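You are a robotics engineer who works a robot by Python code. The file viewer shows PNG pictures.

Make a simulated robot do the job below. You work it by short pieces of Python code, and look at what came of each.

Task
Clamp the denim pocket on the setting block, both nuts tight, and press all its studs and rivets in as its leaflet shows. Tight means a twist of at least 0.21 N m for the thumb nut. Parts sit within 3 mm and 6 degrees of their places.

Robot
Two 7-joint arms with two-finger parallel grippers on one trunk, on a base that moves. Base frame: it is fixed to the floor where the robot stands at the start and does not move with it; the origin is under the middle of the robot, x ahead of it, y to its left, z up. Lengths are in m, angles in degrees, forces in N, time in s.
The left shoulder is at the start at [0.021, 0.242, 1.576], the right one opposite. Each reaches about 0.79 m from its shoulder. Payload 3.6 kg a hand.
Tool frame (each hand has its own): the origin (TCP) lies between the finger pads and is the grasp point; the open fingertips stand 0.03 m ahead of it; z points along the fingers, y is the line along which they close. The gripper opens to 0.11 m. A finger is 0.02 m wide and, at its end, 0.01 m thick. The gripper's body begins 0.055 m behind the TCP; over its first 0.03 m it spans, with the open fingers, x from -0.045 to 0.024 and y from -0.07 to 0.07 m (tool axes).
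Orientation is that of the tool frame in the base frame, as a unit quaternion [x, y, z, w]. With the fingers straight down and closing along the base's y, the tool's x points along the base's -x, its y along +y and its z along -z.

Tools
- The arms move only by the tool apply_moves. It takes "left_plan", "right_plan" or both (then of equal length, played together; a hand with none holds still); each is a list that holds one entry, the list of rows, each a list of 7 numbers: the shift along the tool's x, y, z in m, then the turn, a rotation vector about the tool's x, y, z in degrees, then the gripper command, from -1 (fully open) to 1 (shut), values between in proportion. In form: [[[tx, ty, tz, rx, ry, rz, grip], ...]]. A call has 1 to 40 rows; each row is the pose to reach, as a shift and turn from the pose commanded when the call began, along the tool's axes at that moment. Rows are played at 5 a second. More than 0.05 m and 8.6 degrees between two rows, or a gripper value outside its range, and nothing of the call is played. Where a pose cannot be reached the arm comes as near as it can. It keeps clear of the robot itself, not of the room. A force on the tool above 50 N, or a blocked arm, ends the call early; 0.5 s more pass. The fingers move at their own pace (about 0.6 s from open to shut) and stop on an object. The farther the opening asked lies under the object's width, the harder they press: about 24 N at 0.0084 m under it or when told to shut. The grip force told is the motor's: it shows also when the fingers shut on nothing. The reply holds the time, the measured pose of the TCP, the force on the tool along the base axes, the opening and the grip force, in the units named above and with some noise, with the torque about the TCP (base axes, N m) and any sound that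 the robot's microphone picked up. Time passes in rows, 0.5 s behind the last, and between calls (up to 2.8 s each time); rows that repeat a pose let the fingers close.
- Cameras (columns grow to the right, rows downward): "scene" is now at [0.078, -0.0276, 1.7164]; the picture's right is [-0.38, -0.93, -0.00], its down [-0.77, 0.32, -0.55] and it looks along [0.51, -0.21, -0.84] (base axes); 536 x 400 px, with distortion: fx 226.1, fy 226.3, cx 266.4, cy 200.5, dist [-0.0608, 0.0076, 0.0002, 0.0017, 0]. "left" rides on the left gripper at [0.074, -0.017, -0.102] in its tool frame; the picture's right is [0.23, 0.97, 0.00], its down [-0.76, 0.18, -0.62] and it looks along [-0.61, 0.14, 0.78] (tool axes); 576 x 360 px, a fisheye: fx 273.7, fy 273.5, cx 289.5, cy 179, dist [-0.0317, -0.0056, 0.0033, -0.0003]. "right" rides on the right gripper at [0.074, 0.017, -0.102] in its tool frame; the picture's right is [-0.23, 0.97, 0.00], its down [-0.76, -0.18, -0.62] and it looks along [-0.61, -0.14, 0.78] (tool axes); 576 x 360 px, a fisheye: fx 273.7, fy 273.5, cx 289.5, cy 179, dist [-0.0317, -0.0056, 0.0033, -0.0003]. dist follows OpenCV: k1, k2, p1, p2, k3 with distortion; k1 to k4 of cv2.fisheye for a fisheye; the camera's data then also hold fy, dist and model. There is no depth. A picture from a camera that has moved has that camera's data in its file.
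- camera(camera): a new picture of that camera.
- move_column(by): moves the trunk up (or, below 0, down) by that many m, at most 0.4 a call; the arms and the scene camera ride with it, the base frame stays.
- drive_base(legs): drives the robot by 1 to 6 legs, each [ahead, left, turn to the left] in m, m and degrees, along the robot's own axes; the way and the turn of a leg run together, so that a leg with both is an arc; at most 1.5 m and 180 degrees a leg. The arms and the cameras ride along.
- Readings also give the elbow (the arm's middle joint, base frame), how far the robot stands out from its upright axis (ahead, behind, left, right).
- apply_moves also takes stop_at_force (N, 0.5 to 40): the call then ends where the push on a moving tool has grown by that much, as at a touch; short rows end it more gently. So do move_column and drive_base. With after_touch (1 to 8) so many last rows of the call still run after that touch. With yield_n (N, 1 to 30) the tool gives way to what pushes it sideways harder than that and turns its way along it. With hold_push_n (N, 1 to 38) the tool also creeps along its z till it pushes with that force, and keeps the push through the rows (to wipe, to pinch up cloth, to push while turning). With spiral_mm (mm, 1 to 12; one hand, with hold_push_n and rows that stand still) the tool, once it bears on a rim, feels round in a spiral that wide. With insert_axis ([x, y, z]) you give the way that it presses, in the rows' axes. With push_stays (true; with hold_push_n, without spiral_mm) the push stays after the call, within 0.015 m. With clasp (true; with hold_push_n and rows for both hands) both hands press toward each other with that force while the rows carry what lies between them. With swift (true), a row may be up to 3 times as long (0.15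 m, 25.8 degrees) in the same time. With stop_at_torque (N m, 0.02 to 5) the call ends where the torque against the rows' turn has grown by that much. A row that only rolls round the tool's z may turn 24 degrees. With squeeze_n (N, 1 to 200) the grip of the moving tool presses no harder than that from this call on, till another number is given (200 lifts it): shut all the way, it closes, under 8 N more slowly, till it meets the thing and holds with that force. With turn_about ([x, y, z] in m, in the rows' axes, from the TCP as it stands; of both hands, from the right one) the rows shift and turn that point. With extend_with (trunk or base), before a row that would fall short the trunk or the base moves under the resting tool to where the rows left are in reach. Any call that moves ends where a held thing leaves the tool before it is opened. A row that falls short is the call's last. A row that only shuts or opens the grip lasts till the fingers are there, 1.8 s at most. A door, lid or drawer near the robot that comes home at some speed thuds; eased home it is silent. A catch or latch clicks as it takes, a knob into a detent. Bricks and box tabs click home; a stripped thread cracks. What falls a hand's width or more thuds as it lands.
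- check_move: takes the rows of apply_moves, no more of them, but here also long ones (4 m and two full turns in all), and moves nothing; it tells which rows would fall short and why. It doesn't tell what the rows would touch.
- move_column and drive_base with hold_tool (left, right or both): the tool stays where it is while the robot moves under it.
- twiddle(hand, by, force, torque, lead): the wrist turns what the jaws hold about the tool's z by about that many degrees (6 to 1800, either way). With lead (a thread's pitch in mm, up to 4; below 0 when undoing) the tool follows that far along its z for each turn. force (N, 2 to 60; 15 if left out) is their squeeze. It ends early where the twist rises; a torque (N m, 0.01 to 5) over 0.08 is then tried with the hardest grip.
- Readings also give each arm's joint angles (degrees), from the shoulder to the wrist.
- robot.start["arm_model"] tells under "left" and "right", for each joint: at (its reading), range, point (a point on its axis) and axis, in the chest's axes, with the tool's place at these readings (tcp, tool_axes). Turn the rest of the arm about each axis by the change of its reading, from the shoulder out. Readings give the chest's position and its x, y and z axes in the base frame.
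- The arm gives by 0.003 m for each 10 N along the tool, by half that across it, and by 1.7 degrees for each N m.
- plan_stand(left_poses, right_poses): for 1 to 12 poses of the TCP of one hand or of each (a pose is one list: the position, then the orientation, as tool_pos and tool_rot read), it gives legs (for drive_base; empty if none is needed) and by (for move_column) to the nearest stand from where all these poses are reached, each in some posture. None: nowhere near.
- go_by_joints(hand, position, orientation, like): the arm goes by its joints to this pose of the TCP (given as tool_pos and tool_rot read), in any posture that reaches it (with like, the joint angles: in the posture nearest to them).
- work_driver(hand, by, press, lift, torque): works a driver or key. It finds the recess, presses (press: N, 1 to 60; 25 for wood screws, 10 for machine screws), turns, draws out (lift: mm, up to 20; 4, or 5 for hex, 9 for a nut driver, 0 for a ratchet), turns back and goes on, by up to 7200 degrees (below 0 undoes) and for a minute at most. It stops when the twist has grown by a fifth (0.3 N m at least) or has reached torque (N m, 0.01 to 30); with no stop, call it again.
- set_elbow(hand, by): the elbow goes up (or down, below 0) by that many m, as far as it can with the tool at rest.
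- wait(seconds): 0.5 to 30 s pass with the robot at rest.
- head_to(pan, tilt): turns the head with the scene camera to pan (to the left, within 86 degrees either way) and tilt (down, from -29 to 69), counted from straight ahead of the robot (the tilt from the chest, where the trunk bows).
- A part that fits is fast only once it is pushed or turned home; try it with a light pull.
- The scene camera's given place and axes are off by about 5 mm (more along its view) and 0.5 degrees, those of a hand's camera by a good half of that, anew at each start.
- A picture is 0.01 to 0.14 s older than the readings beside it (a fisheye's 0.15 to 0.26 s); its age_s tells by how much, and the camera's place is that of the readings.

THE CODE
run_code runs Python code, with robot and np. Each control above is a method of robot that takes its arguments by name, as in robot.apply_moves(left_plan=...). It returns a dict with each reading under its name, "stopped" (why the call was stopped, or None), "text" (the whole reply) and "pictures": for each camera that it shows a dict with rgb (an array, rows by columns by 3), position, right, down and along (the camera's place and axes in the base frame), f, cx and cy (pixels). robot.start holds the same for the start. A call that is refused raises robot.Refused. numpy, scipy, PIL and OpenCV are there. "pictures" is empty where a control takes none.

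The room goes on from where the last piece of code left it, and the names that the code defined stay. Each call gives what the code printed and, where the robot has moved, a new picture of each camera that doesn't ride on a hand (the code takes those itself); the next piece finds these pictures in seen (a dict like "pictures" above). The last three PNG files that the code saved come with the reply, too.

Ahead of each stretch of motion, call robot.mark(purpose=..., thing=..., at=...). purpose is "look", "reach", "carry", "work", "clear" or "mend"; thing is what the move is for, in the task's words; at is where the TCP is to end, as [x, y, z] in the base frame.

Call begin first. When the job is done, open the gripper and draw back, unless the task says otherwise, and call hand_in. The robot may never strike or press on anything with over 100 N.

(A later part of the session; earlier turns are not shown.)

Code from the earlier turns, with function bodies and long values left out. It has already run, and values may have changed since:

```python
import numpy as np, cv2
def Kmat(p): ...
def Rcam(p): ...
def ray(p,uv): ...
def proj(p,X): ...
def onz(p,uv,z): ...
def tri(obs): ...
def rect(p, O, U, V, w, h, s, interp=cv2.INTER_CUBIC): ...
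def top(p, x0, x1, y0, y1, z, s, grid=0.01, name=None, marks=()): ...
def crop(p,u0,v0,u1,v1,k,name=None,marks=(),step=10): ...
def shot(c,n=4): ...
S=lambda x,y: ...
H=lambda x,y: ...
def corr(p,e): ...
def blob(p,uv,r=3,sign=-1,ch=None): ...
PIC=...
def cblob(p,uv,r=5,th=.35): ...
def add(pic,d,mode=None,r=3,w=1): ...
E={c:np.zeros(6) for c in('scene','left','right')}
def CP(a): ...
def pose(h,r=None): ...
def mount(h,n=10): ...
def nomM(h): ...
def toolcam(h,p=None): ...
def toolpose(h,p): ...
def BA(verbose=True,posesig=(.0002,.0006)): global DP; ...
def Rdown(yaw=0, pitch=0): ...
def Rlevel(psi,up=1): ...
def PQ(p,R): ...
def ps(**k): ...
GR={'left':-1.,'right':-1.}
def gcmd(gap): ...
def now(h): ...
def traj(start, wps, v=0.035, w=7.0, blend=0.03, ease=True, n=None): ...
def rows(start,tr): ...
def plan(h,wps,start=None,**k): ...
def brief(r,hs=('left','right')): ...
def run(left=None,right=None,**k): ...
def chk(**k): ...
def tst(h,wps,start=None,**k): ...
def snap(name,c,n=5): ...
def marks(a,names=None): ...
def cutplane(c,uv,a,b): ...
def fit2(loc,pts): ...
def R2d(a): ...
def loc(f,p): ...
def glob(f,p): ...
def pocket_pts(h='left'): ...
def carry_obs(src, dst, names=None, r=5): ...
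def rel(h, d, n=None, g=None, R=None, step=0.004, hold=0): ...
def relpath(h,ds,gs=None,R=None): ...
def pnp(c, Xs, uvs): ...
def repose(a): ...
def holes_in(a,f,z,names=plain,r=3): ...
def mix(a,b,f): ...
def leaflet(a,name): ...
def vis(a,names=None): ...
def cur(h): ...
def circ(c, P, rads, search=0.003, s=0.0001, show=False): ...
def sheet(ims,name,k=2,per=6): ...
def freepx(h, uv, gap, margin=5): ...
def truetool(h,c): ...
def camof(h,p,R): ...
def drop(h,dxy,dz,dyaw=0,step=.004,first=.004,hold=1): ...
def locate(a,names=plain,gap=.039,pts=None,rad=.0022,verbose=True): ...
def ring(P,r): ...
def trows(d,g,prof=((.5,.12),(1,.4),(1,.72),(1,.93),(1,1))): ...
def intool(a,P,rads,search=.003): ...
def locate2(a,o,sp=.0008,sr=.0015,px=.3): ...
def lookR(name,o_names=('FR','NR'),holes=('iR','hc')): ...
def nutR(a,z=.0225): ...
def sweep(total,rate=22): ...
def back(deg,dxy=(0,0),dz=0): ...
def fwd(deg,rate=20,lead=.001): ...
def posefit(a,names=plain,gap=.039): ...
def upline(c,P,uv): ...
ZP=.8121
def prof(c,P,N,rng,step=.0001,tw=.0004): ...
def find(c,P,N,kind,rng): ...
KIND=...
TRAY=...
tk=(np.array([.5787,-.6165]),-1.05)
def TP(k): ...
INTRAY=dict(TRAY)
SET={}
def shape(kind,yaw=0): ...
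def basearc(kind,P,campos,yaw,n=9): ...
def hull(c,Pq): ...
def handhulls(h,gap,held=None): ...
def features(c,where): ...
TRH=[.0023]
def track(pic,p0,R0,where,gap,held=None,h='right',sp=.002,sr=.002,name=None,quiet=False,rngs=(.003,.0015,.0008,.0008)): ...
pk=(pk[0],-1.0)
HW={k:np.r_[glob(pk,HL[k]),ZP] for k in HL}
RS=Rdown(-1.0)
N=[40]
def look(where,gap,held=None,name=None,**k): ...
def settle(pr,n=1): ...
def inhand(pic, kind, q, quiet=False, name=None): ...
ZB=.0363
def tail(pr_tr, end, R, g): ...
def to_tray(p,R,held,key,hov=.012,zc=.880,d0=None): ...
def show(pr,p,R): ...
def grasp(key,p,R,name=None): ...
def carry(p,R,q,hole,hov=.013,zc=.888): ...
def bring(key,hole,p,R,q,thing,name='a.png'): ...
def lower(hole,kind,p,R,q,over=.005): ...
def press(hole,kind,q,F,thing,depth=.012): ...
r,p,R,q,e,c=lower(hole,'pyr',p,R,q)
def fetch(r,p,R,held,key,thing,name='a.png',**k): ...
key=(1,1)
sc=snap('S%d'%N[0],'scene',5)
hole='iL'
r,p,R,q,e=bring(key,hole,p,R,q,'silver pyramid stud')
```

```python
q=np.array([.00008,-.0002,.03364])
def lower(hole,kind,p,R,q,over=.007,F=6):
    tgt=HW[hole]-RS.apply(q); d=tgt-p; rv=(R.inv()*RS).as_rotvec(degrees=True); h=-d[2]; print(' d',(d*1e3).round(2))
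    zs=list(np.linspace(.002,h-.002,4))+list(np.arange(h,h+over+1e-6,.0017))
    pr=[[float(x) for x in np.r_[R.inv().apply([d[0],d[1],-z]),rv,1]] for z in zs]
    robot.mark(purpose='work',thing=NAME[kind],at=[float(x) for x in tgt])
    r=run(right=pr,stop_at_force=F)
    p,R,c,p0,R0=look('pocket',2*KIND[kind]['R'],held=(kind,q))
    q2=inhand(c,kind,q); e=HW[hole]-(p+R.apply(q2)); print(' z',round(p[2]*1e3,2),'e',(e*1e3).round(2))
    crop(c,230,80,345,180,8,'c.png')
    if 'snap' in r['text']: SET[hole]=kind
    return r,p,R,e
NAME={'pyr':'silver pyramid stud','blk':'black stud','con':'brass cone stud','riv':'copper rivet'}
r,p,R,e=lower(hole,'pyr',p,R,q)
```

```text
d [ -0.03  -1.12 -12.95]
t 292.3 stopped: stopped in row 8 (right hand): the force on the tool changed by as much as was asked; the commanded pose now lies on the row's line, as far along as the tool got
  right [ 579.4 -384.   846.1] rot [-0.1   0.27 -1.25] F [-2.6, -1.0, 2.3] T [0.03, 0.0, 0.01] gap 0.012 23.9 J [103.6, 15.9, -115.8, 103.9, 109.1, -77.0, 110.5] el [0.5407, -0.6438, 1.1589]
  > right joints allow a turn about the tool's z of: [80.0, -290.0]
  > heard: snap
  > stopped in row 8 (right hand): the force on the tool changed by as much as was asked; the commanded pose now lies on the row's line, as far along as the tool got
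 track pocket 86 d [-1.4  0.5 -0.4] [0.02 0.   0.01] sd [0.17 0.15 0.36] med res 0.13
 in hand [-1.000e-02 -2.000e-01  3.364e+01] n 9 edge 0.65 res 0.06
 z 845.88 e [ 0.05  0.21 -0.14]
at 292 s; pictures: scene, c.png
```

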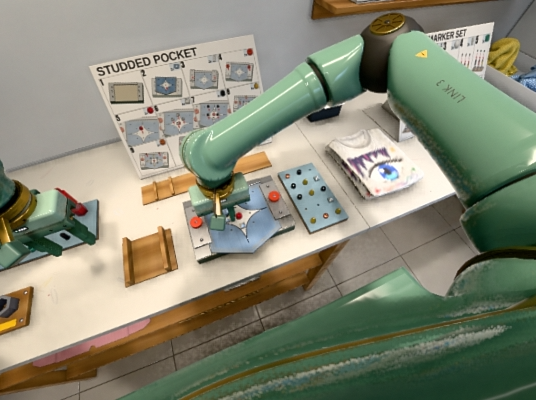

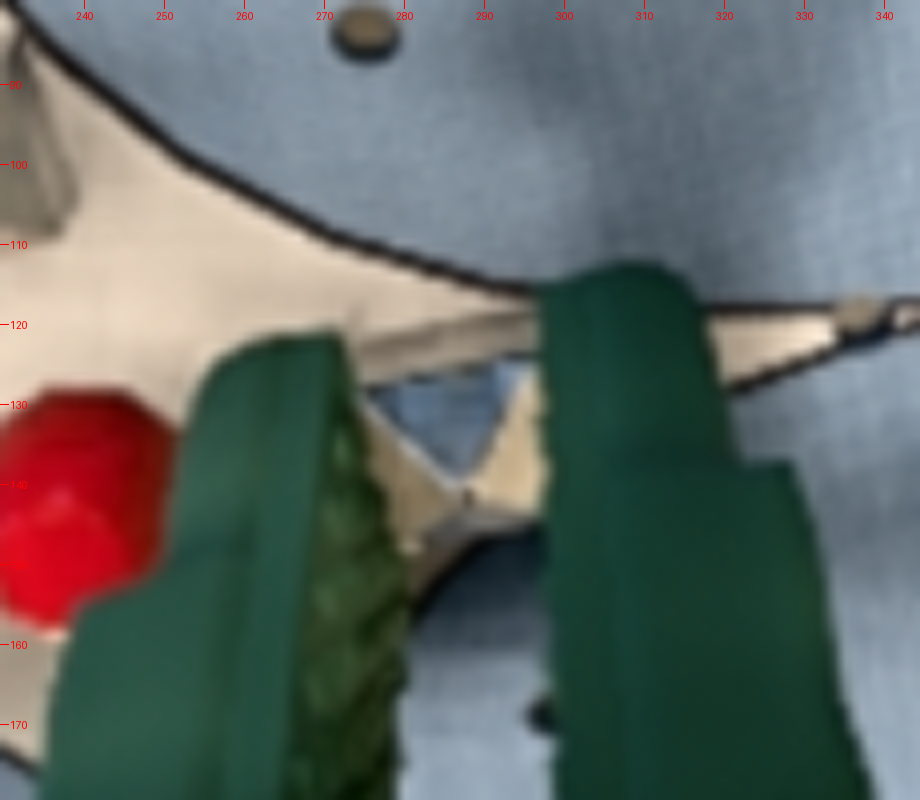

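```python
def bring(key,hole,p,R,q,name='a.png'):
    kind=TRAY[key]; INTRAY.pop(key,None)
    pr,tgt=carry(p,R,q,hole)
    robot.mark(purpose='carry',thing=NAME[kind],at=[float(x) for x in HW[hole]-RS.apply(q)])
    r=run(right=pr)
    p,R,c,p0,R0=look('pocket',2*KIND[kind]['R'],held=(kind,q),name=name)
    q2=inhand(c,kind,q,name='b.png' if name else None)
    if np.linalg.norm(q2-q)>.0004: print(' !! in-hand measure differs; kept the one of the grasp')
    else: q=(q+q2)/2
    e=HW[hole]-(p+R.apply(q)); print(' e',(e*1e3).round(2))
    return r,p,R,q,e
def nextstud(r,p,R,held,d0,key,hole):
    kind=TRAY[key]
    r,p,R=fetch(r,p,R,held,key,NAME[kind],name=None,d0=d0)
    c=PIC['R%d'%N[0]][1]; cc=camof('right',p,R); cc['rgb']=c['rgb']
    # is the stud where it should be?
    P,Nn=basearc(kind,TP(key),cc['position'],tk[1]); d,s_,ok=find(cc,np.array(P),np.array(Nn),np.zeros(len(P)),.0015)
    print(' stud edge',np.round(np.median(d)*1e3,2),np.median(s_).round(2),ok.sum(),len(P)); crop(c,130,0,450,225,3,'c.png',step=20)
    assert r['stopped'] is None and abs(np.median(d))<.001 and np.median(s_)>.15 and np.linalg.norm((TP(key)-p)[:2])<.003
    r,p,R,q=grasp(key,p,R)
    assert r['stopped'] is None and -.0022<r['right_finger_gap']-2*KIND[kind]['R']<.001 and .0328<q[2]<.0368
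    return bring(key,hole,p,R,q)
hole='iR'
r,p,R,q,e=nextstud(r,p,R,'pyr',.0156,(1,2),hole)
```

```text
t 295.6 stopped: None
  right [ 542.  -651.9  843. ] rot [ 0.05  0.03 -0.81] F [-0.2, -1.2, -0.3] T [-0.01, -0.01, 0.05] gap 0.0211 0.0 J [107.3, 66.6, -123.1, 122.9, 99.5, -78.3, 80.9] el [0.3771, -0.8559, 1.1551]
  > right joints allow a turn about the tool's z of: [90.0, -250.0]
  > heard: pop
 track tray 82 d [-1.9 -0.6  0.3] [-0.    0.01 -0.06] sd [0.15 0.13 0.25] med res 0.09
 to hover [-0.08  0.86 -0.25]
 stud edge 0.2 0.34 5 5
t 297.4 stopped: None
  right [ 541.7 -651.5  831.2] rot [-0.04 -0.19 -1.14] F [0.3, 0.0, 0.3] T [-0.01, 0.0, 0.04] gap 0.0119 23.6 J [105.3, 65.8, -123.3, 122.3, 96.9, -76.5, 81.6] el [0.3809, -0.8558, 1.1467]
  > right joints allow a turn about the tool's z of: [90.0, -250.0]
 track tray 80 d [-1.6 -0.3 -0.5] [ 0.02  0.   -0.06] sd [0.13 0.12 0.25] med res 0.09
 by tray [-0.15 -0.7  35.43]
 in hand [-0.27 -0.2  35.43] n 9 edge 0.4 res 0.06
 in hand [ 0.24 -0.2  34.43] n 9 edge 0.39 res 0.06
t 300.6 stopped: None
  right [ 576.8 -439.4  861.2] rot [-0.09 -0.17 -1.2 ] F [0.6, 0.0, -0.6] T [0.03, 0.02, 0.05] gap 0.0119 23.5 J [106.3, 26.2, -116.8, 111.5, 108.1, -77.6, 107.7] el [0.5247, -0.6949, 1.1703]
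  > right joints allow a turn about the tool's z of: [80.0, -290.0]
 track pocket 98 d [-1.6  0.5 -0.2] [ 0.01 -0.02  0.02] sd [0.16 0.11 0.34] med res 0.11
 in hand [ 0.47 -0.2  34.43] n 9 edge 0.62 res 0.27
 e [  1.22  -0.8  -14.13]
at 301 s; pictures: scene, c.png, a.png, b.png
```

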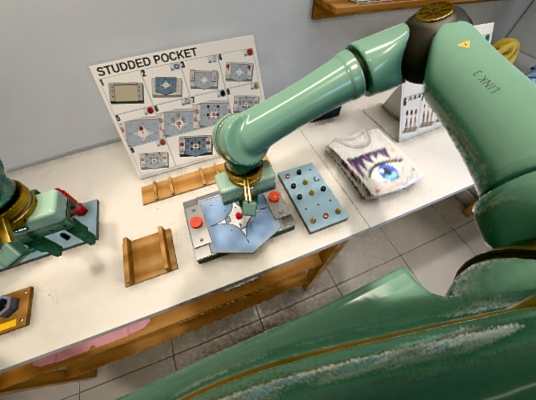

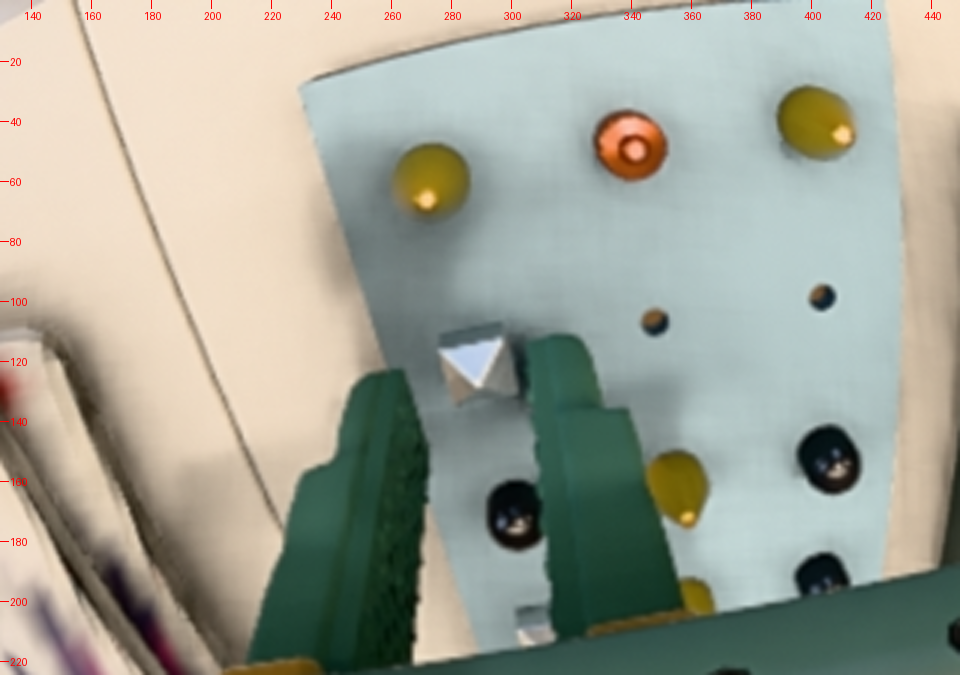

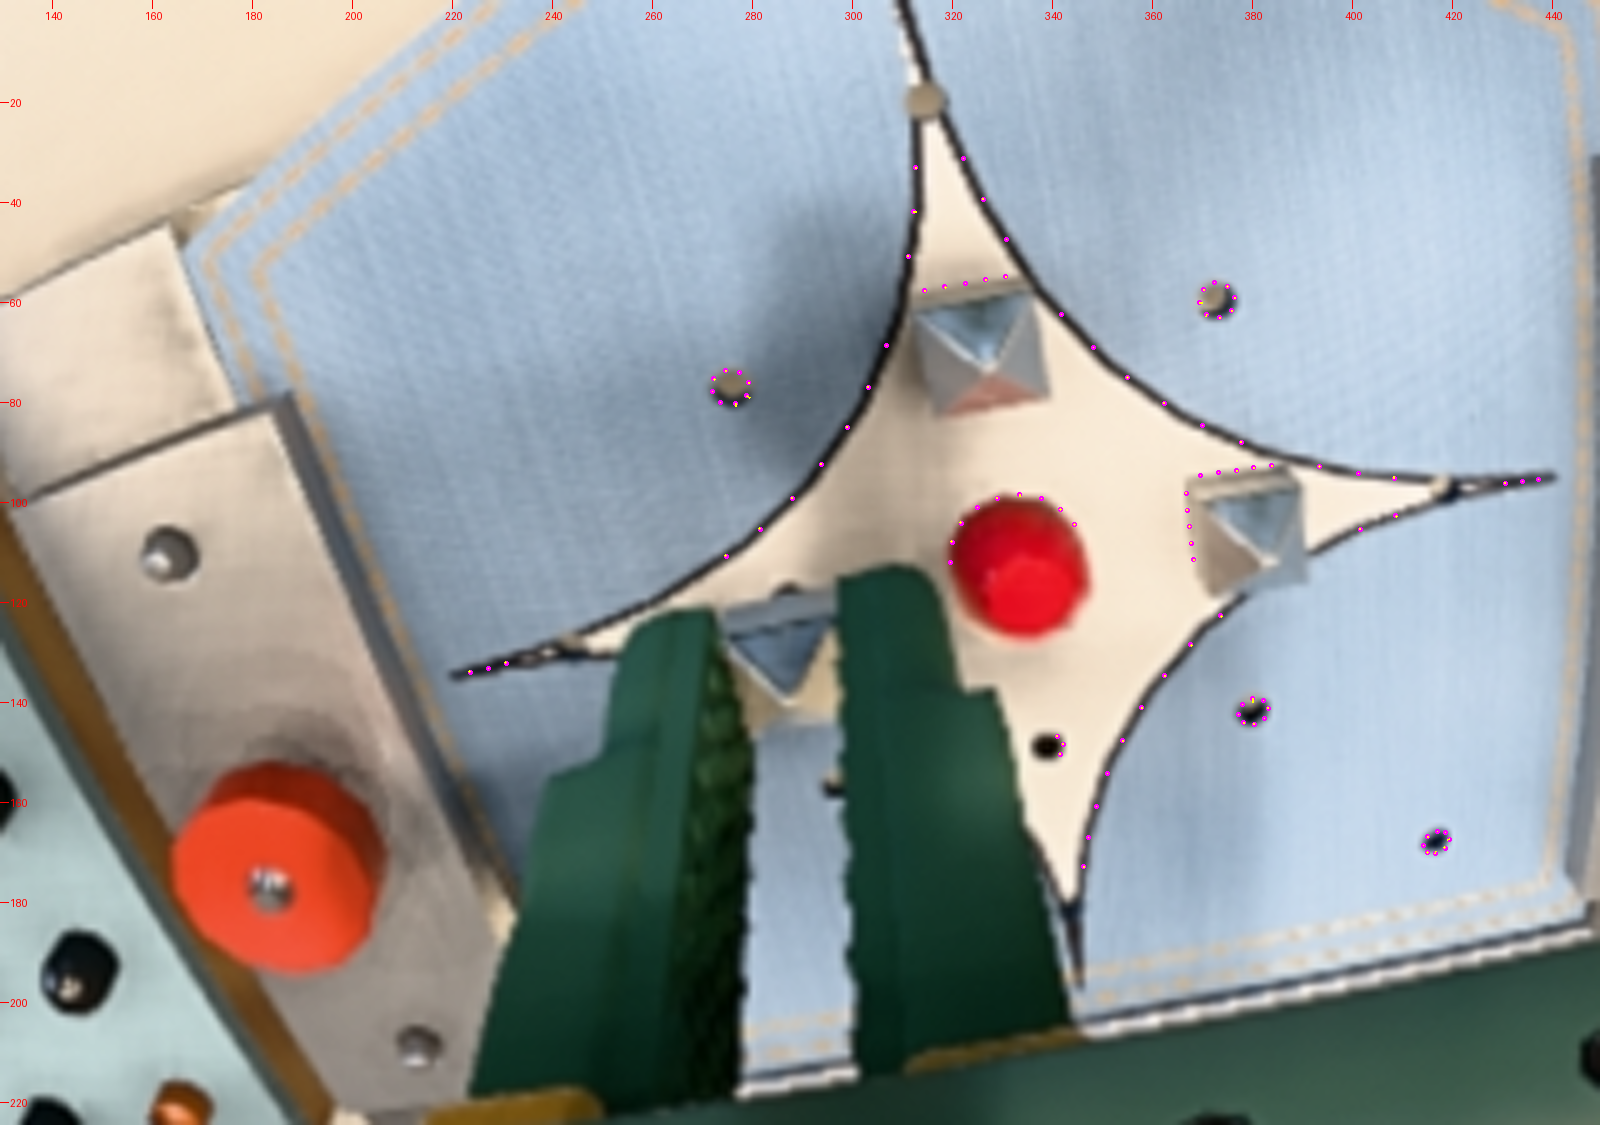

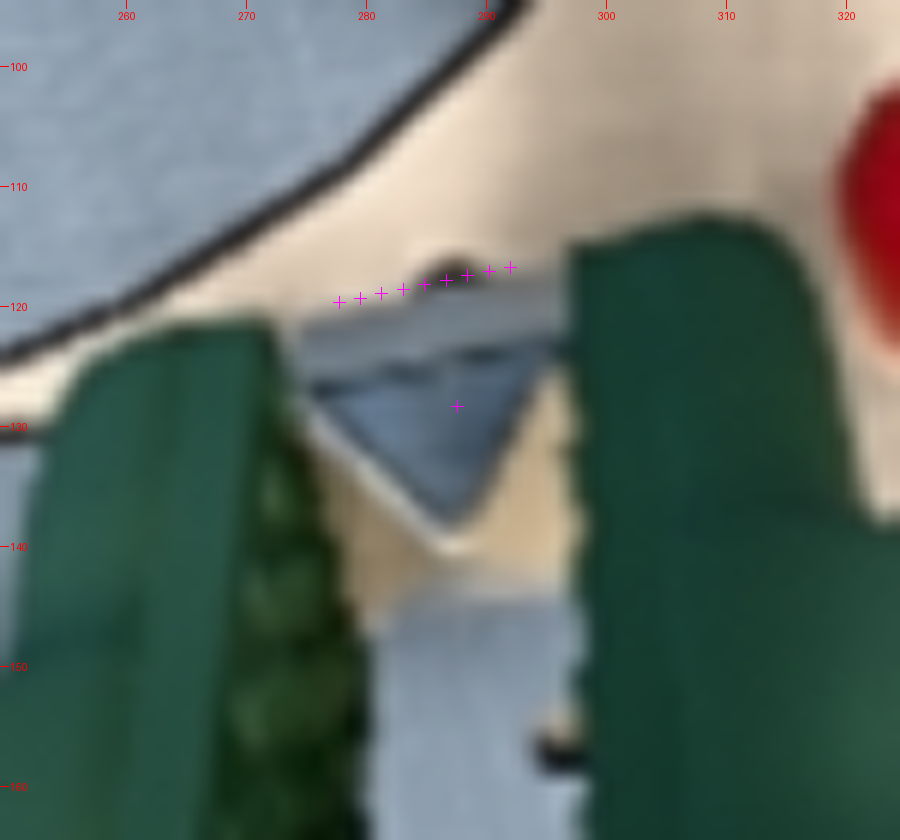

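```python
def seats(nme,keys=None,gap=.013,show_=True):
    pic=PIC[nme][1]; p0,R0=toolpose('right',pic); keep=dict(SET)
    p_,R_,c=track(pic,p0,R0,'pocket',gap,('pyr',np.array([0,0,.034])),quiet=True)
    out={}
    for k in keys or SET:
        P,Nn=basearc(SET[k],HW[k],c['position'],pk[1]); P=np.array(P); Nn=np.array(Nn); d,s_,ok=find(c,P,Nn,np.zeros(len(P)),.0012)
        print(nme,k,(d*1e3).round(2),s_.round(1))
    return c
print(N, list(PIC)[-12:])
for nme in list(PIC)[-12:]:
    pp,_=toolpose('right',PIC[nme][1]) if PIC[nme][0]=='right' else (np.zeros(3),0); print(nme,(pp*1e3).round(0),end='; ')
print()
```

```text
[71] ['R61', 'R62', 'R63', 'R64', 'R65', 'S65', 'R66', 'R67', 'R68', 'R69', 'R70', 'R71']
R61 [ 544. -579.  843.]; R62 [ 541. -580.  833.]; R63 [ 552. -411.  859.]; R64 [ 550. -412.  847.]; R65 [ 543. -616.  842.]; S65 [0. 0. 0.]; R66 [ 542. -615.  831.]; R67 [ 580. -382.  858.]; R68 [ 579. -384.  846.]; R69 [ 542. -652.  843.]; R70 [ 542. -651.  831.]; R71 [ 577. -439.  861.];
at 301 s; pictures: none, as the robot has not moved
```

```python
c67=seats('R67',['hc','iN']); c71=seats('R71')
ims=[]
for c_,ks in((c67,['hc','iN']),(c71,['hc','iN','iL'])):
    for k in ks:
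        u=proj(c_,HW[k]+[0,0,.005]); u0,v0=int(u[0])-20,int(u[1])-20
        ims.append(crop(c_,u0,v0,u0+40,v0+40,12,marks=list(proj(c_,shape(SET[k],pk[1])+HW[k]))))
sheet(ims,'a.png',k=1,per=3)
pl=snap('Lx2','left',6); crop(pl,0,0,120,140,8,'b.png')
```

```text
R67 hc [-0.6 -0.2 -0.  -0.1 -0.  -0.3 -0.  -0.1 -0.1] [0.4 0.7 1.  1.  1.3 1.  1.1 1.  0.8]
R67 iN [ 0.1 -0.  -0.1 -0.2  0.6 -0.2 -0.3 -0.  -0.1 -0.3] [0.3 0.3 0.5 0.9 1.1 0.4 0.4 0.4 0.4 0.7]
R71 hc [-0.3 -0.3 -0.  -0.3  0.1 -0.   0.2  0.1 -0. ] [0.9 1.  1.  1.1 1.1 1.1 1.2 0.9 0.8]
R71 iN [-0.3 -0.1 -0.  -0.1 -0.1] [0.7 0.4 0.4 0.4 0.5]
R71 iL [ 0.8 -0.2 -0.2 -0.  -0.   0.1  0.2  0.2  0.1 -0.2] [1.2 0.8 0.5 0.5 0.5 0.5 0.4 0.3 0.3 0.3]
at 301 s; pictures: a.png, b.png
```

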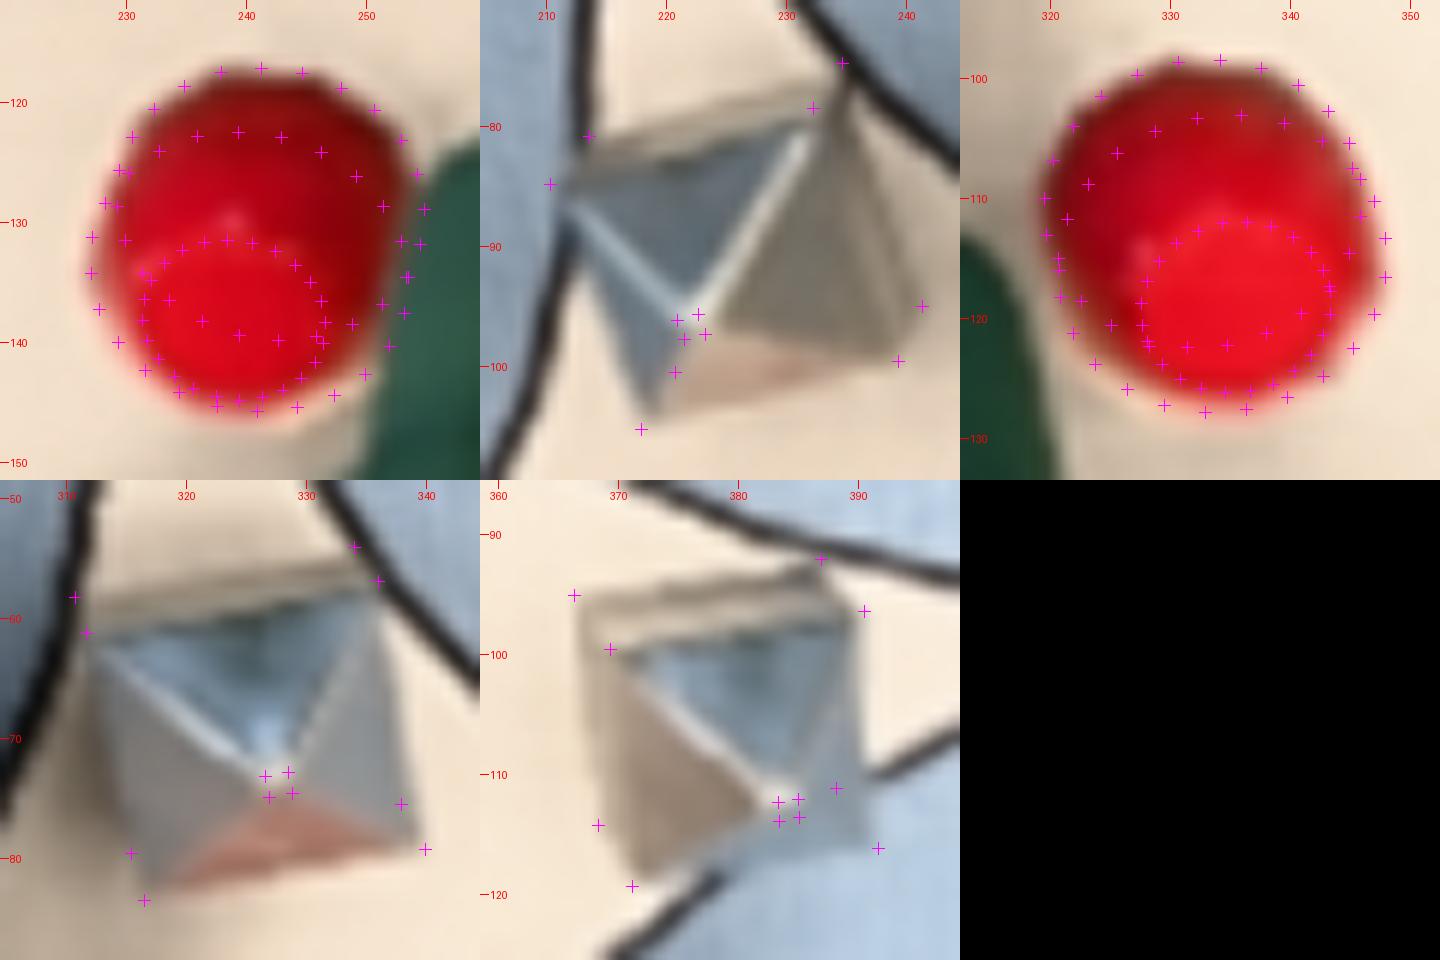

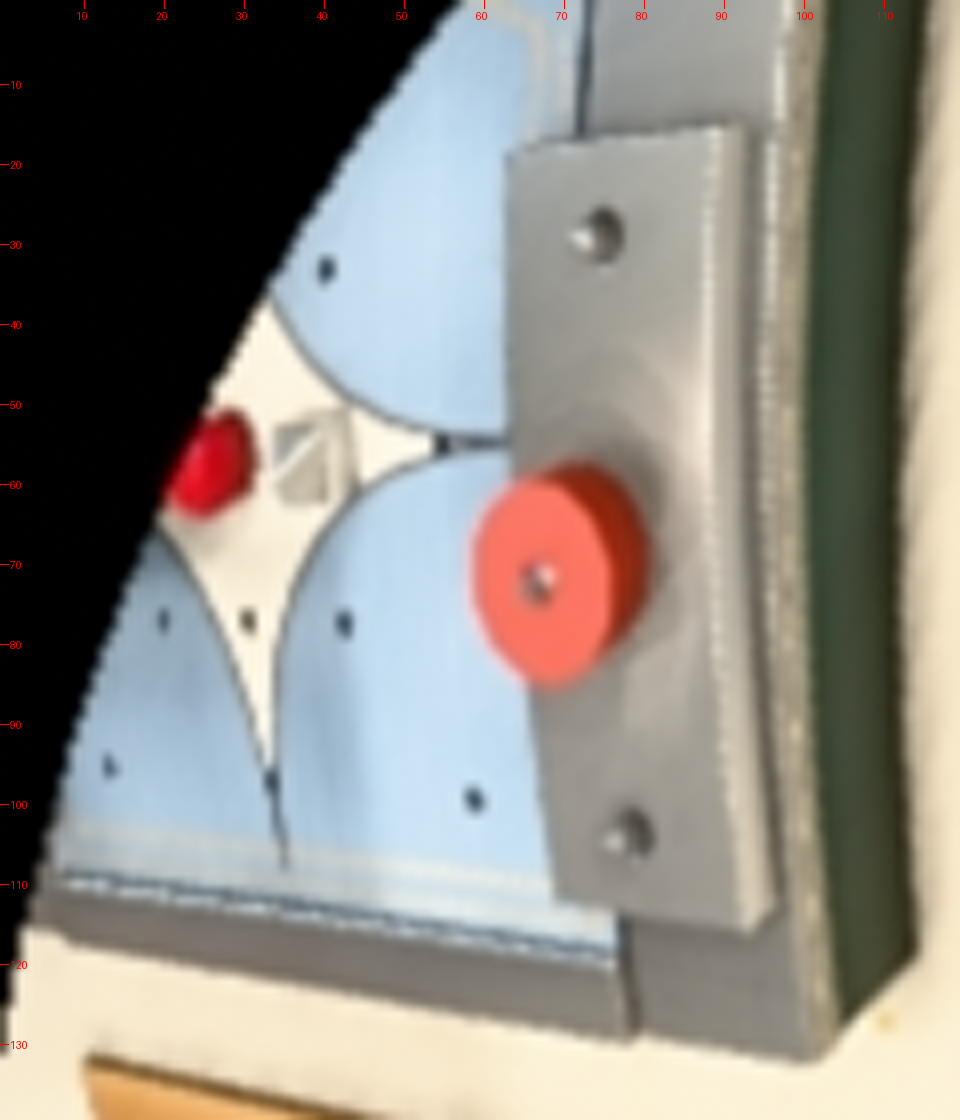

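```python
pic=PIC['R63'][1]; tc=corr(toolcam('right',pic),E['right'])
mk2=[]
for z in(.0318,.028,.024,.020,.016,.012):
    for s in(1,-1):
        for y in(.0065,.0165,.0185): mk2.append(proj(tc,np.array([.0095,s*y-.0002,z])))
crop(pic,235,100,340,175,14,'a.png',marks=mk2)
print(len(to_tray(np.array([.578,-.3835,.8459]),RS,'pyr',(1,2),d0=.0156)[0]), gcmd(.0156))
```

```text
16 0.7163636363636363
at 301 s; pictures: a.png
```

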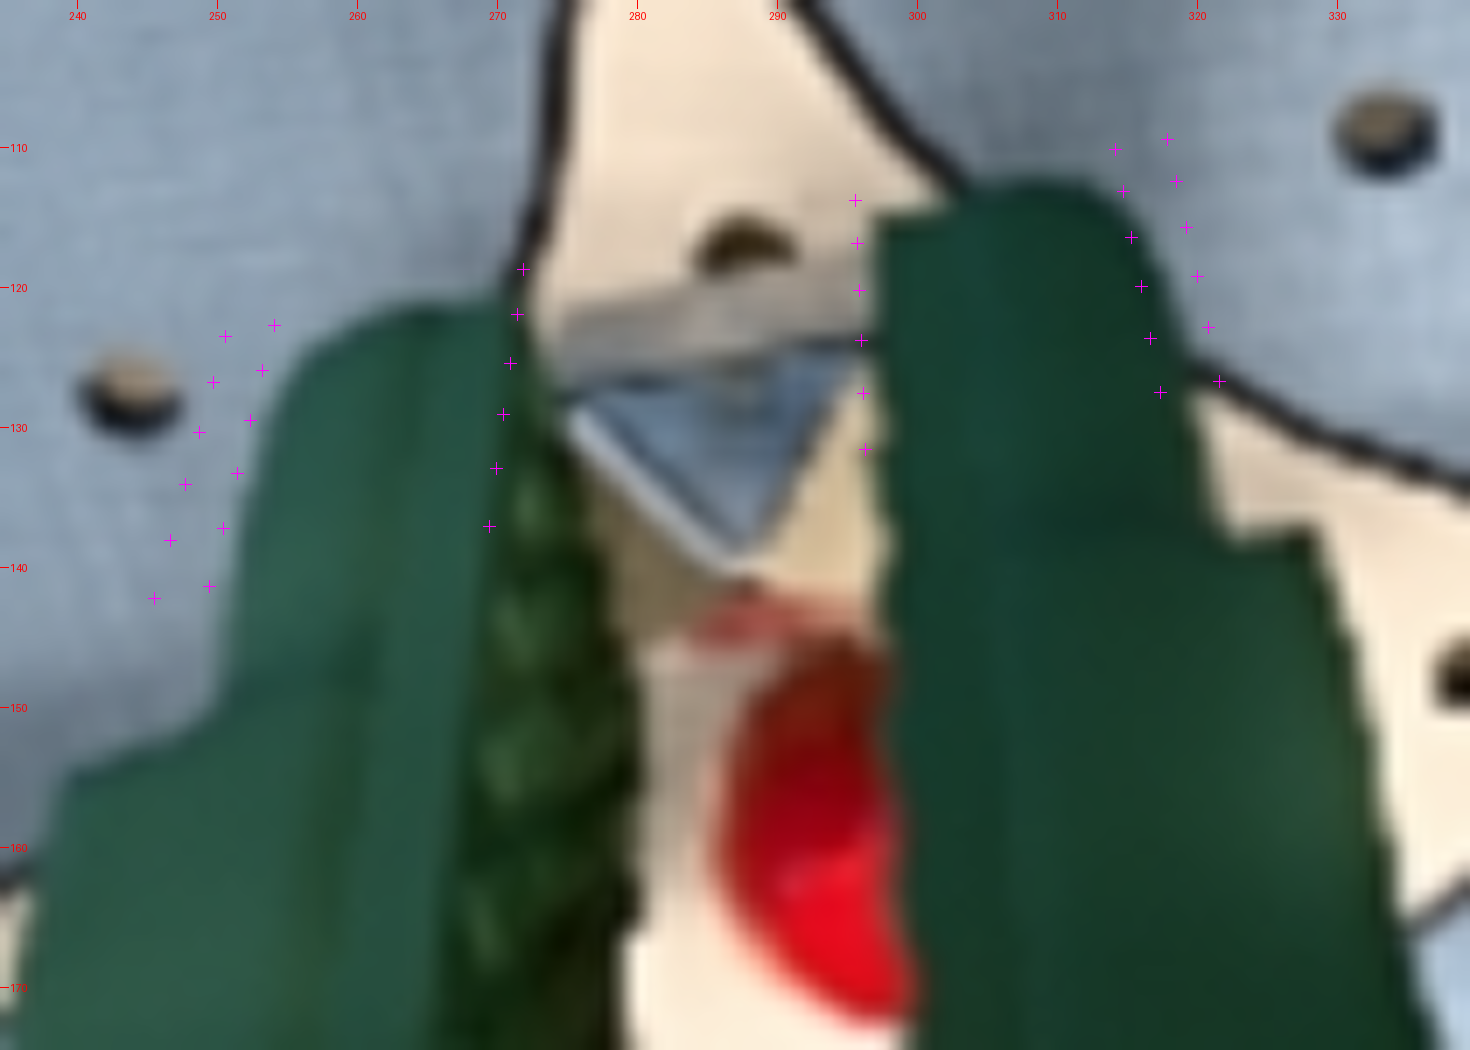

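```python
r,p,R,e=lower(hole,'pyr',p,R,q)
assert 'snap' in r['text']
def release(kind,d0,hole):
    robot.mark(purpose='clear',thing=NAME[kind],at=[float(x) for x in HW[hole]+[0,0,.042]])
    g=gcmd(d0); r=run(right=[[0,0,0,0,0,0,g]]*2)
    assert r['right_finger_gap']>d0-.001 and 'pop' not in r['text']
    p,R,c,p0,R0=look('pocket',d0); off=(HW[hole]-p)[:2]; print(' off',(off*1e3).round(2),'z',round(p[2]*1e3,1)); crop(c,230,80,345,180,8,'b.png')
    return r,p,R,off
r,p,R,off=release('pyr',.016,hole)
```

```text
d [  1.28  -0.85 -14.13]
t 302.7 stopped: stopped in row 8 (right hand): the force on the tool changed by as much as was asked; the commanded pose now lies on the row's line, as far along as the tool got
  right [ 577.9 -440.   848.9] rot [-0.12 -0.18 -1.12] F [-2.1, -0.8, 2.8] T [-0.01, 0.03, 0.02] gap 0.0119 24.3 J [104.5, 25.9, -117.3, 110.4, 106.0, -76.6, 107.3] el [0.5255, -0.6931, 1.1627]
  > right joints allow a turn about the tool's z of: [70.0, -290.0]
  > heard: snap
  > stopped in row 8 (right hand): the force on the tool changed by as much as was asked; the commanded pose now lies on the row's line, as far along as the tool got
 track pocket 90 d [-1.7  0.4 -1.3] [-0.01 -0.    0.02] sd [0.17 0.1  0.34] med res 0.09
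 in hand [ 0.14 -0.2  34.43] n 9 edge 0.59 res 0.07
 z 847.23 e [ 0.22  0.02 -0.69]
t 303.3 stopped: None
  right [ 579.9 -438.6  847.3] rot [ 0.08 -0.18 -0.88] F [0.1, 0.2, 0.9] T [0.03, 0.01, 0.02] gap 0.016 0.1 J [104.4, 26.1, -117.2, 110.3, 105.9, -76.5, 106.8] el [0.5241, -0.6975, 1.1611]
  > right joints allow a turn about the tool's z of: [70.0, -290.0]
 track pocket 91 d [-2.1 -0.6 -0.1] [ 0.   -0.01  0.08] sd [0.16 0.1  0.33] med res 0.09
 off [-0.24 -0.01] z 846.9
at 303 s; pictures: scene, c.png, b.png
```

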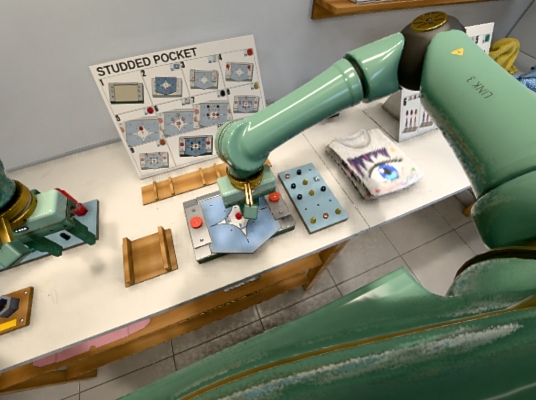

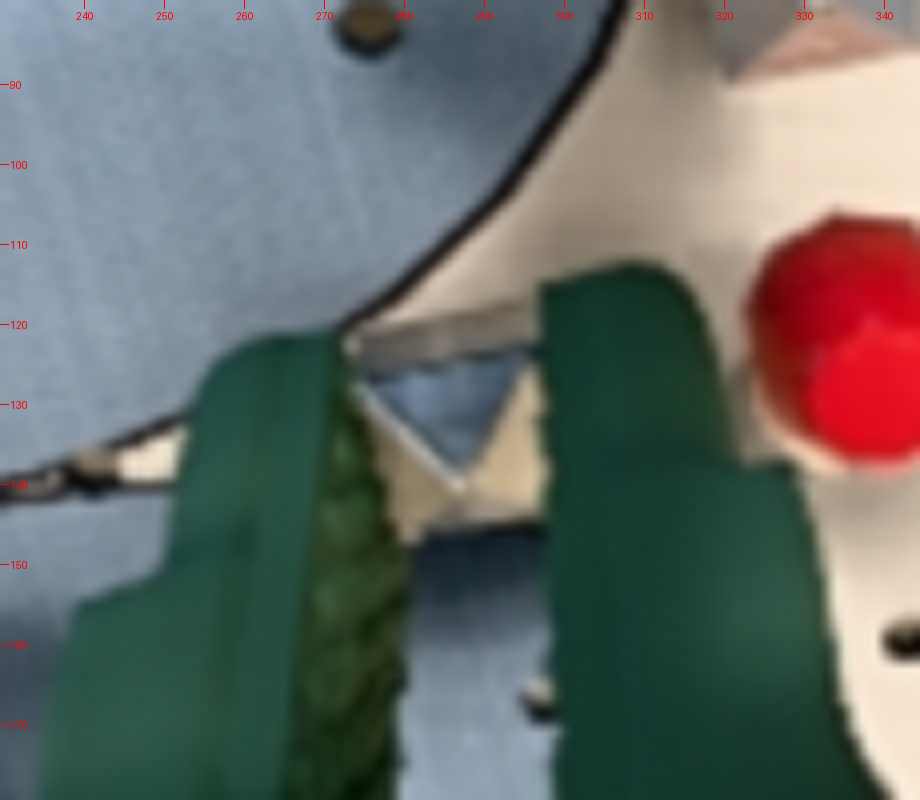

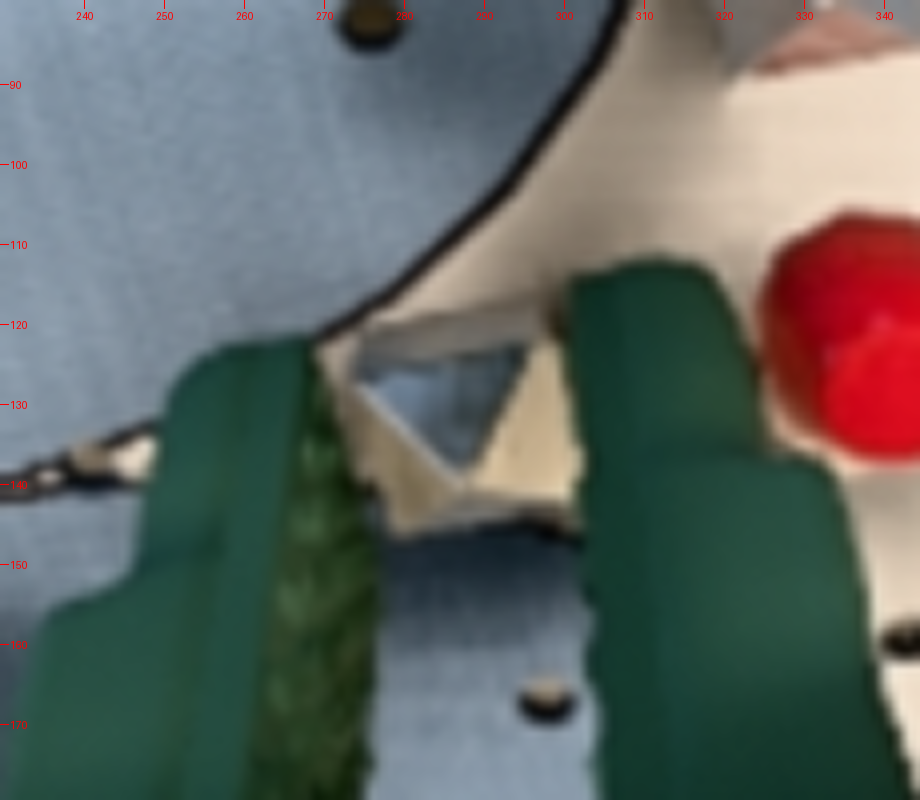

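```python
def liftrows(p,R,g,ztop):
    return [(np.r_[p[:2],z],R,g) for z in (p[2]+.002,p[2]+.0048,p[2]+.0088,ztop)]
g0=GR['right']; zt=ZP+.0319+.019
tgt=np.r_[HW['iL'][:2]+[0,-.003],zt]
tr=liftrows(p,R,g0,zt-.001)
tr+=traj(tr[-1],[(np.r_[p[:2]+[0,.012],zt+.003],RS,g0),(tgt+[0,-.012,.003],RS,1.),(tgt,RS,1.)],v=.022,blend=.008)+[(tgt,RS,1.)]
pr=rows((p,R),tr); show(pr,p,R)
robot.mark(purpose='mend',thing='silver pyramid stud',at=[float(x) for x in tgt-[0,0,.005]])
r=run(right=pr)
p,R,c,p0,R0=look('pocket',0.,name='a.png'); print((tgt-p)*1e3)
```

```text
[[ 5.771e+02 -4.397e+02  8.489e+02  7.000e-01]
 [ 5.771e+02 -4.397e+02  8.517e+02  7.000e-01]
 [ 5.771e+02 -4.397e+02  8.557e+02  7.000e-01]
 [ 5.771e+02 -4.397e+02  8.620e+02  7.000e-01]
 [ 5.771e+02 -4.329e+02  8.643e+02  7.000e-01]
 [ 5.775e+02 -4.133e+02  8.660e+02  9.000e-01]
 [ 5.778e+02 -3.937e+02  8.647e+02  1.000e+00]
 [ 5.778e+02 -3.867e+02  8.630e+02  1.000e+00]
 [ 5.778e+02 -3.867e+02  8.630e+02  1.000e+00]]
t 305.4 stopped: None
  right [ 579.8 -387.6  863.6] rot [ 0.18  0.29 -1.24] F [0.2, -0.4, -0.2] T [0.01, 0.01, 0.02] gap 0.0 19.0 J [105.6, 17.2, -115.0, 105.5, 111.2, -78.0, 110.3] el [0.5395, -0.6487, 1.1701]
  > right joints allow a turn about the tool's z of: [80.0, -300.0]
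 track pocket 111 d [-1.1 -0.1  0.6] [ 0.   -0.02  0.05] sd [0.14 0.13 0.28] med res 0.09
[-0.24948772  0.34737466 -0.46122564]
at 305 s; pictures: scene, a.png
```

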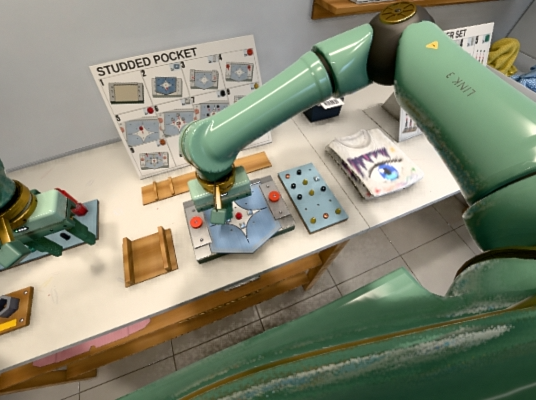

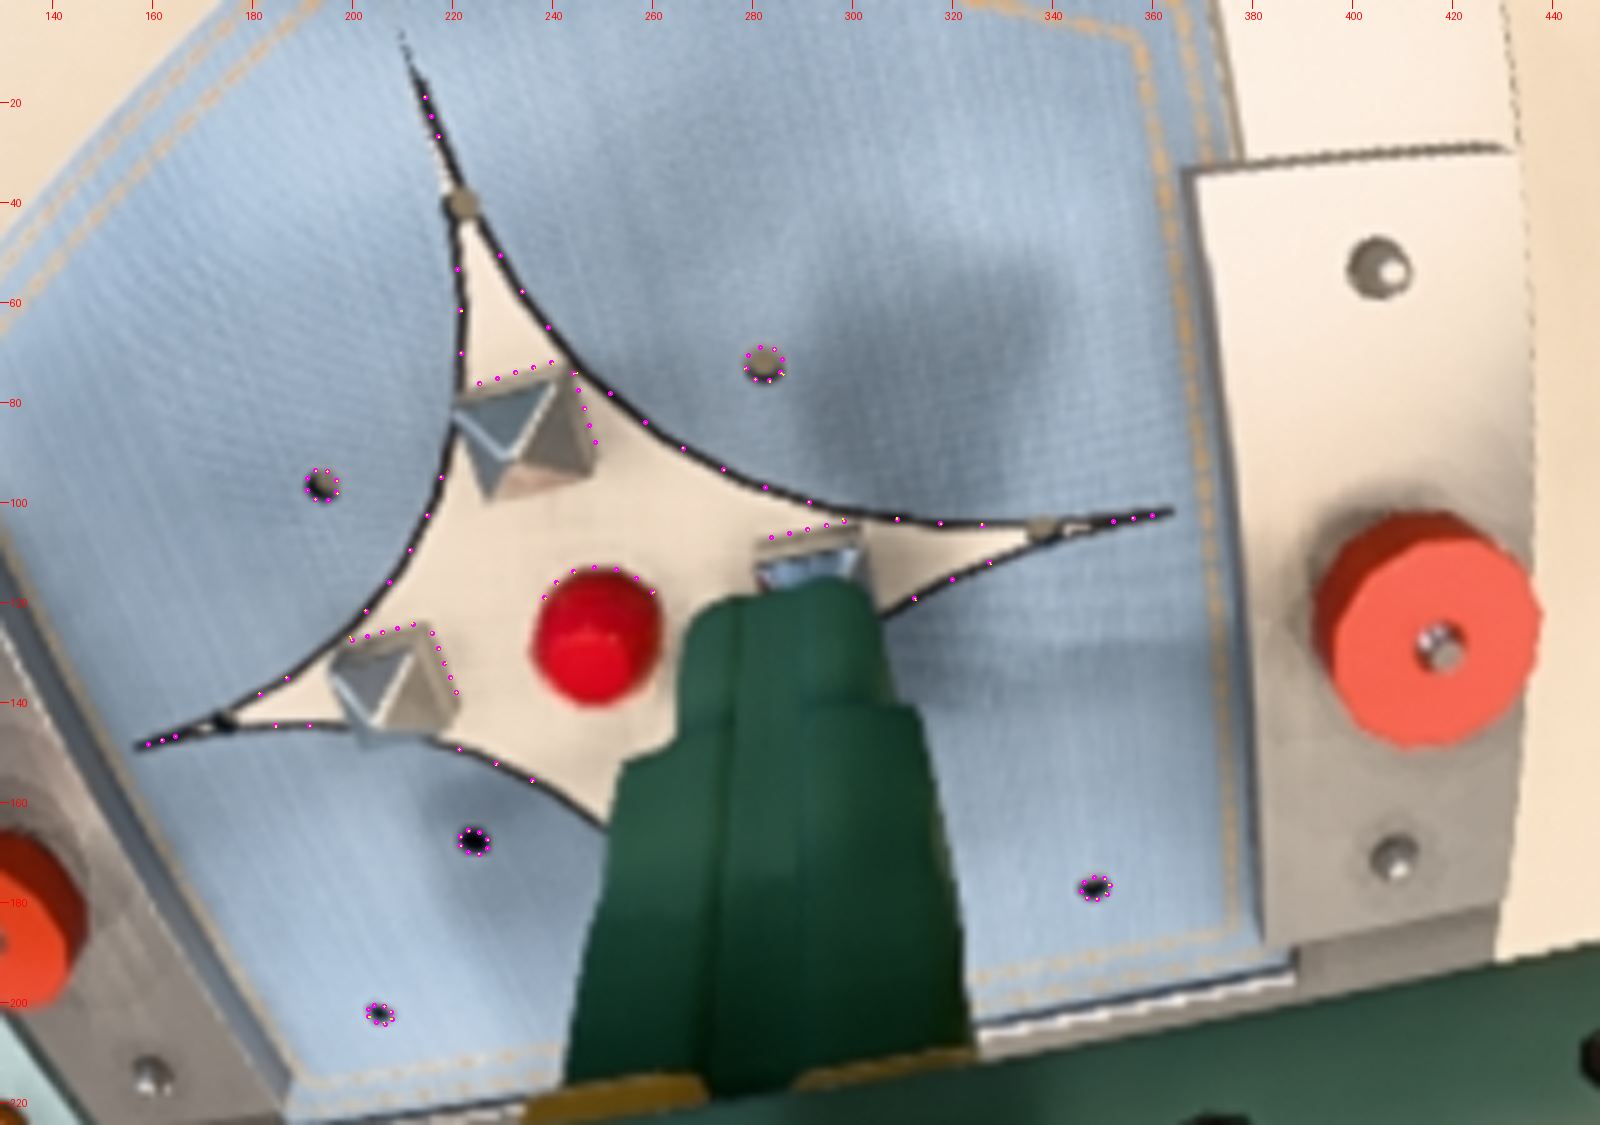

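```python
r=run(right=[[0,0,z,0,0,0,1] for z in(.003,.005,.0068,.0085,.010,.0117,.0134)],stop_at_force=7)
p,R,c,p0,R0=look('pocket',0.); print(p*1e3, 'tip over cloth',(p[2]-.0319-ZP)*1e3); crop(c,190,60,345,180,7,'a.png')
```

```text
t 307.1 stopped: stopped in row 6 (right hand): the force on the tool changed by as much as was asked; the commanded pose now lies on the row's line, as far along as the tool got
  right [ 582.  -386.7  856.7] rot [ 0.14  0.22 -1.09] F [1.4, -0.8, 2.6] T [0.0, 0.0, 0.02] gap 0.0 19.0 J [104.9, 17.0, -115.2, 104.7, 110.5, -77.6, 109.9] el [0.5401, -0.649, 1.1668]
  > right joints allow a turn about the tool's z of: [80.0, -290.0]
  > stopped in row 6 (right hand): the force on the tool changed by as much as was asked; the commanded pose now lies on the row's line, as far along as the tool got
 track pocket 113 d [-1.4 -0.2  0.4] [ 0.05 -0.01 -0.02] sd [0.13 0.13 0.27] med res 0.1
[ 579.66200365 -386.87671445  857.18417505] tip over cloth 13.18417505486047
at 307 s; pictures: scene, a.png
```

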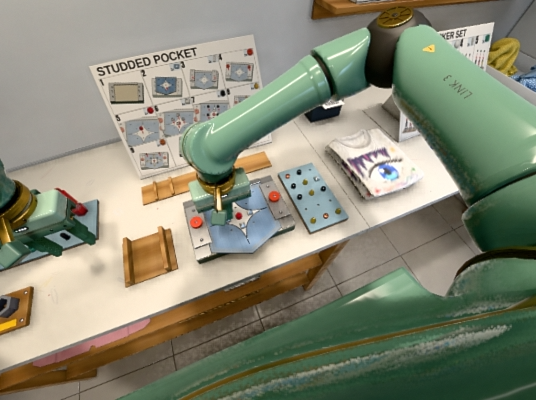

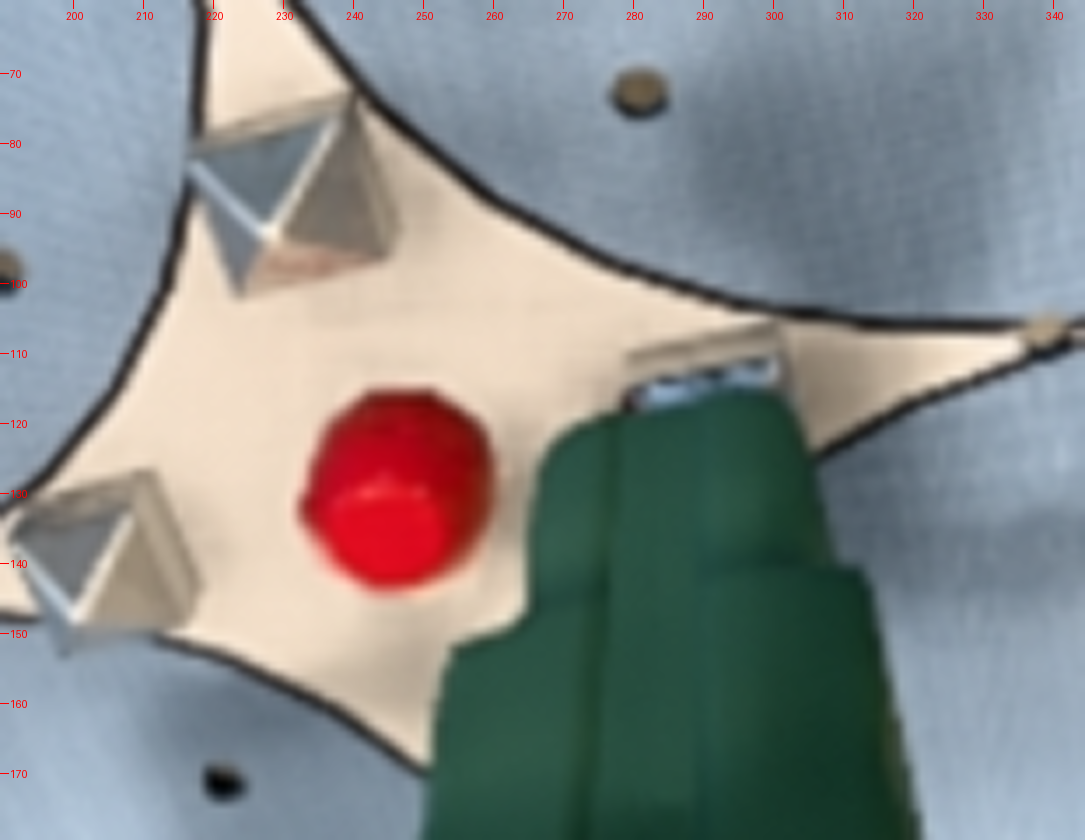

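```python
tgt=np.r_[HW['hc'][:2],ZP+.0319+.0155]; st=(p-[0,0,.001],R)
tr=[(p+[0,0,.003],R,1.),(p+[0,-.005,.006],RS,1.),((p+tgt)/2*[1,1,0]+[0,-.003,p[2]+.0065],RS,1.),(tgt+[0,.002,.003],RS,1.),(tgt,RS,1.)]
robot.mark(purpose='mend',thing='red stud',at=[float(x) for x in tgt-[0,0,.004]])
r=run(right=rows(st,tr))
r=run(right=[[0,0,z,0,0,0,1] for z in(.002,.004,.0058,.0075,.009,.0107,.0124)],stop_at_force=7)
p,R,c,p0,R0=look('pocket',0.); print(p*1e3, 'tip over cloth',(p[2]-.0319-ZP)*1e3); crop(c,220,60,375,180,7,'a.png')
```

```text
t 308.4 stopped: None
  right [ 575.6 -412.2  859.9] rot [ 0.23  0.25 -1.11] F [0.0, 0.5, -0.2] T [-0.01, 0.0, 0.01] gap 0.0 18.2 J [105.8, 21.6, -115.9, 108.8, 109.5, -77.4, 109.2] el [0.5336, -0.673, 1.1735]
  > right joints allow a turn about the tool's z of: [80.0, -290.0]
t 310.0 stopped: stopped in row 5 (right hand): the force on the tool changed by as much as was asked; the commanded pose now lies on the row's line, as far along as the tool got
  right [ 578.  -412.6  857. ] rot [ 0.15  0.22 -1.14] F [-1.0, -0.6, 1.7] T [-0.03, 0.02, 0.0] gap 0.0 19.2 J [105.3, 21.4, -116.1, 108.3, 108.9, -77.2, 109.1] el [0.5322, -0.6716, 1.1664]
  > right joints allow a turn about the tool's z of: [80.0, -290.0]
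  > heard: snap
  > stopped in row 5 (right hand): the force on the tool changed by as much as was asked; the commanded pose now lies on the row's line, as far along as the tool got
 track pocket 93 d [-1.7  0.9 -0.7] [-0.01  0.01 -0.02] sd [0.14 0.11 0.28] med res 0.09
[ 576.08388447 -411.84240061  856.26661032] tip over cloth 12.266610321907345
at 310 s; pictures: scene, a.png
```

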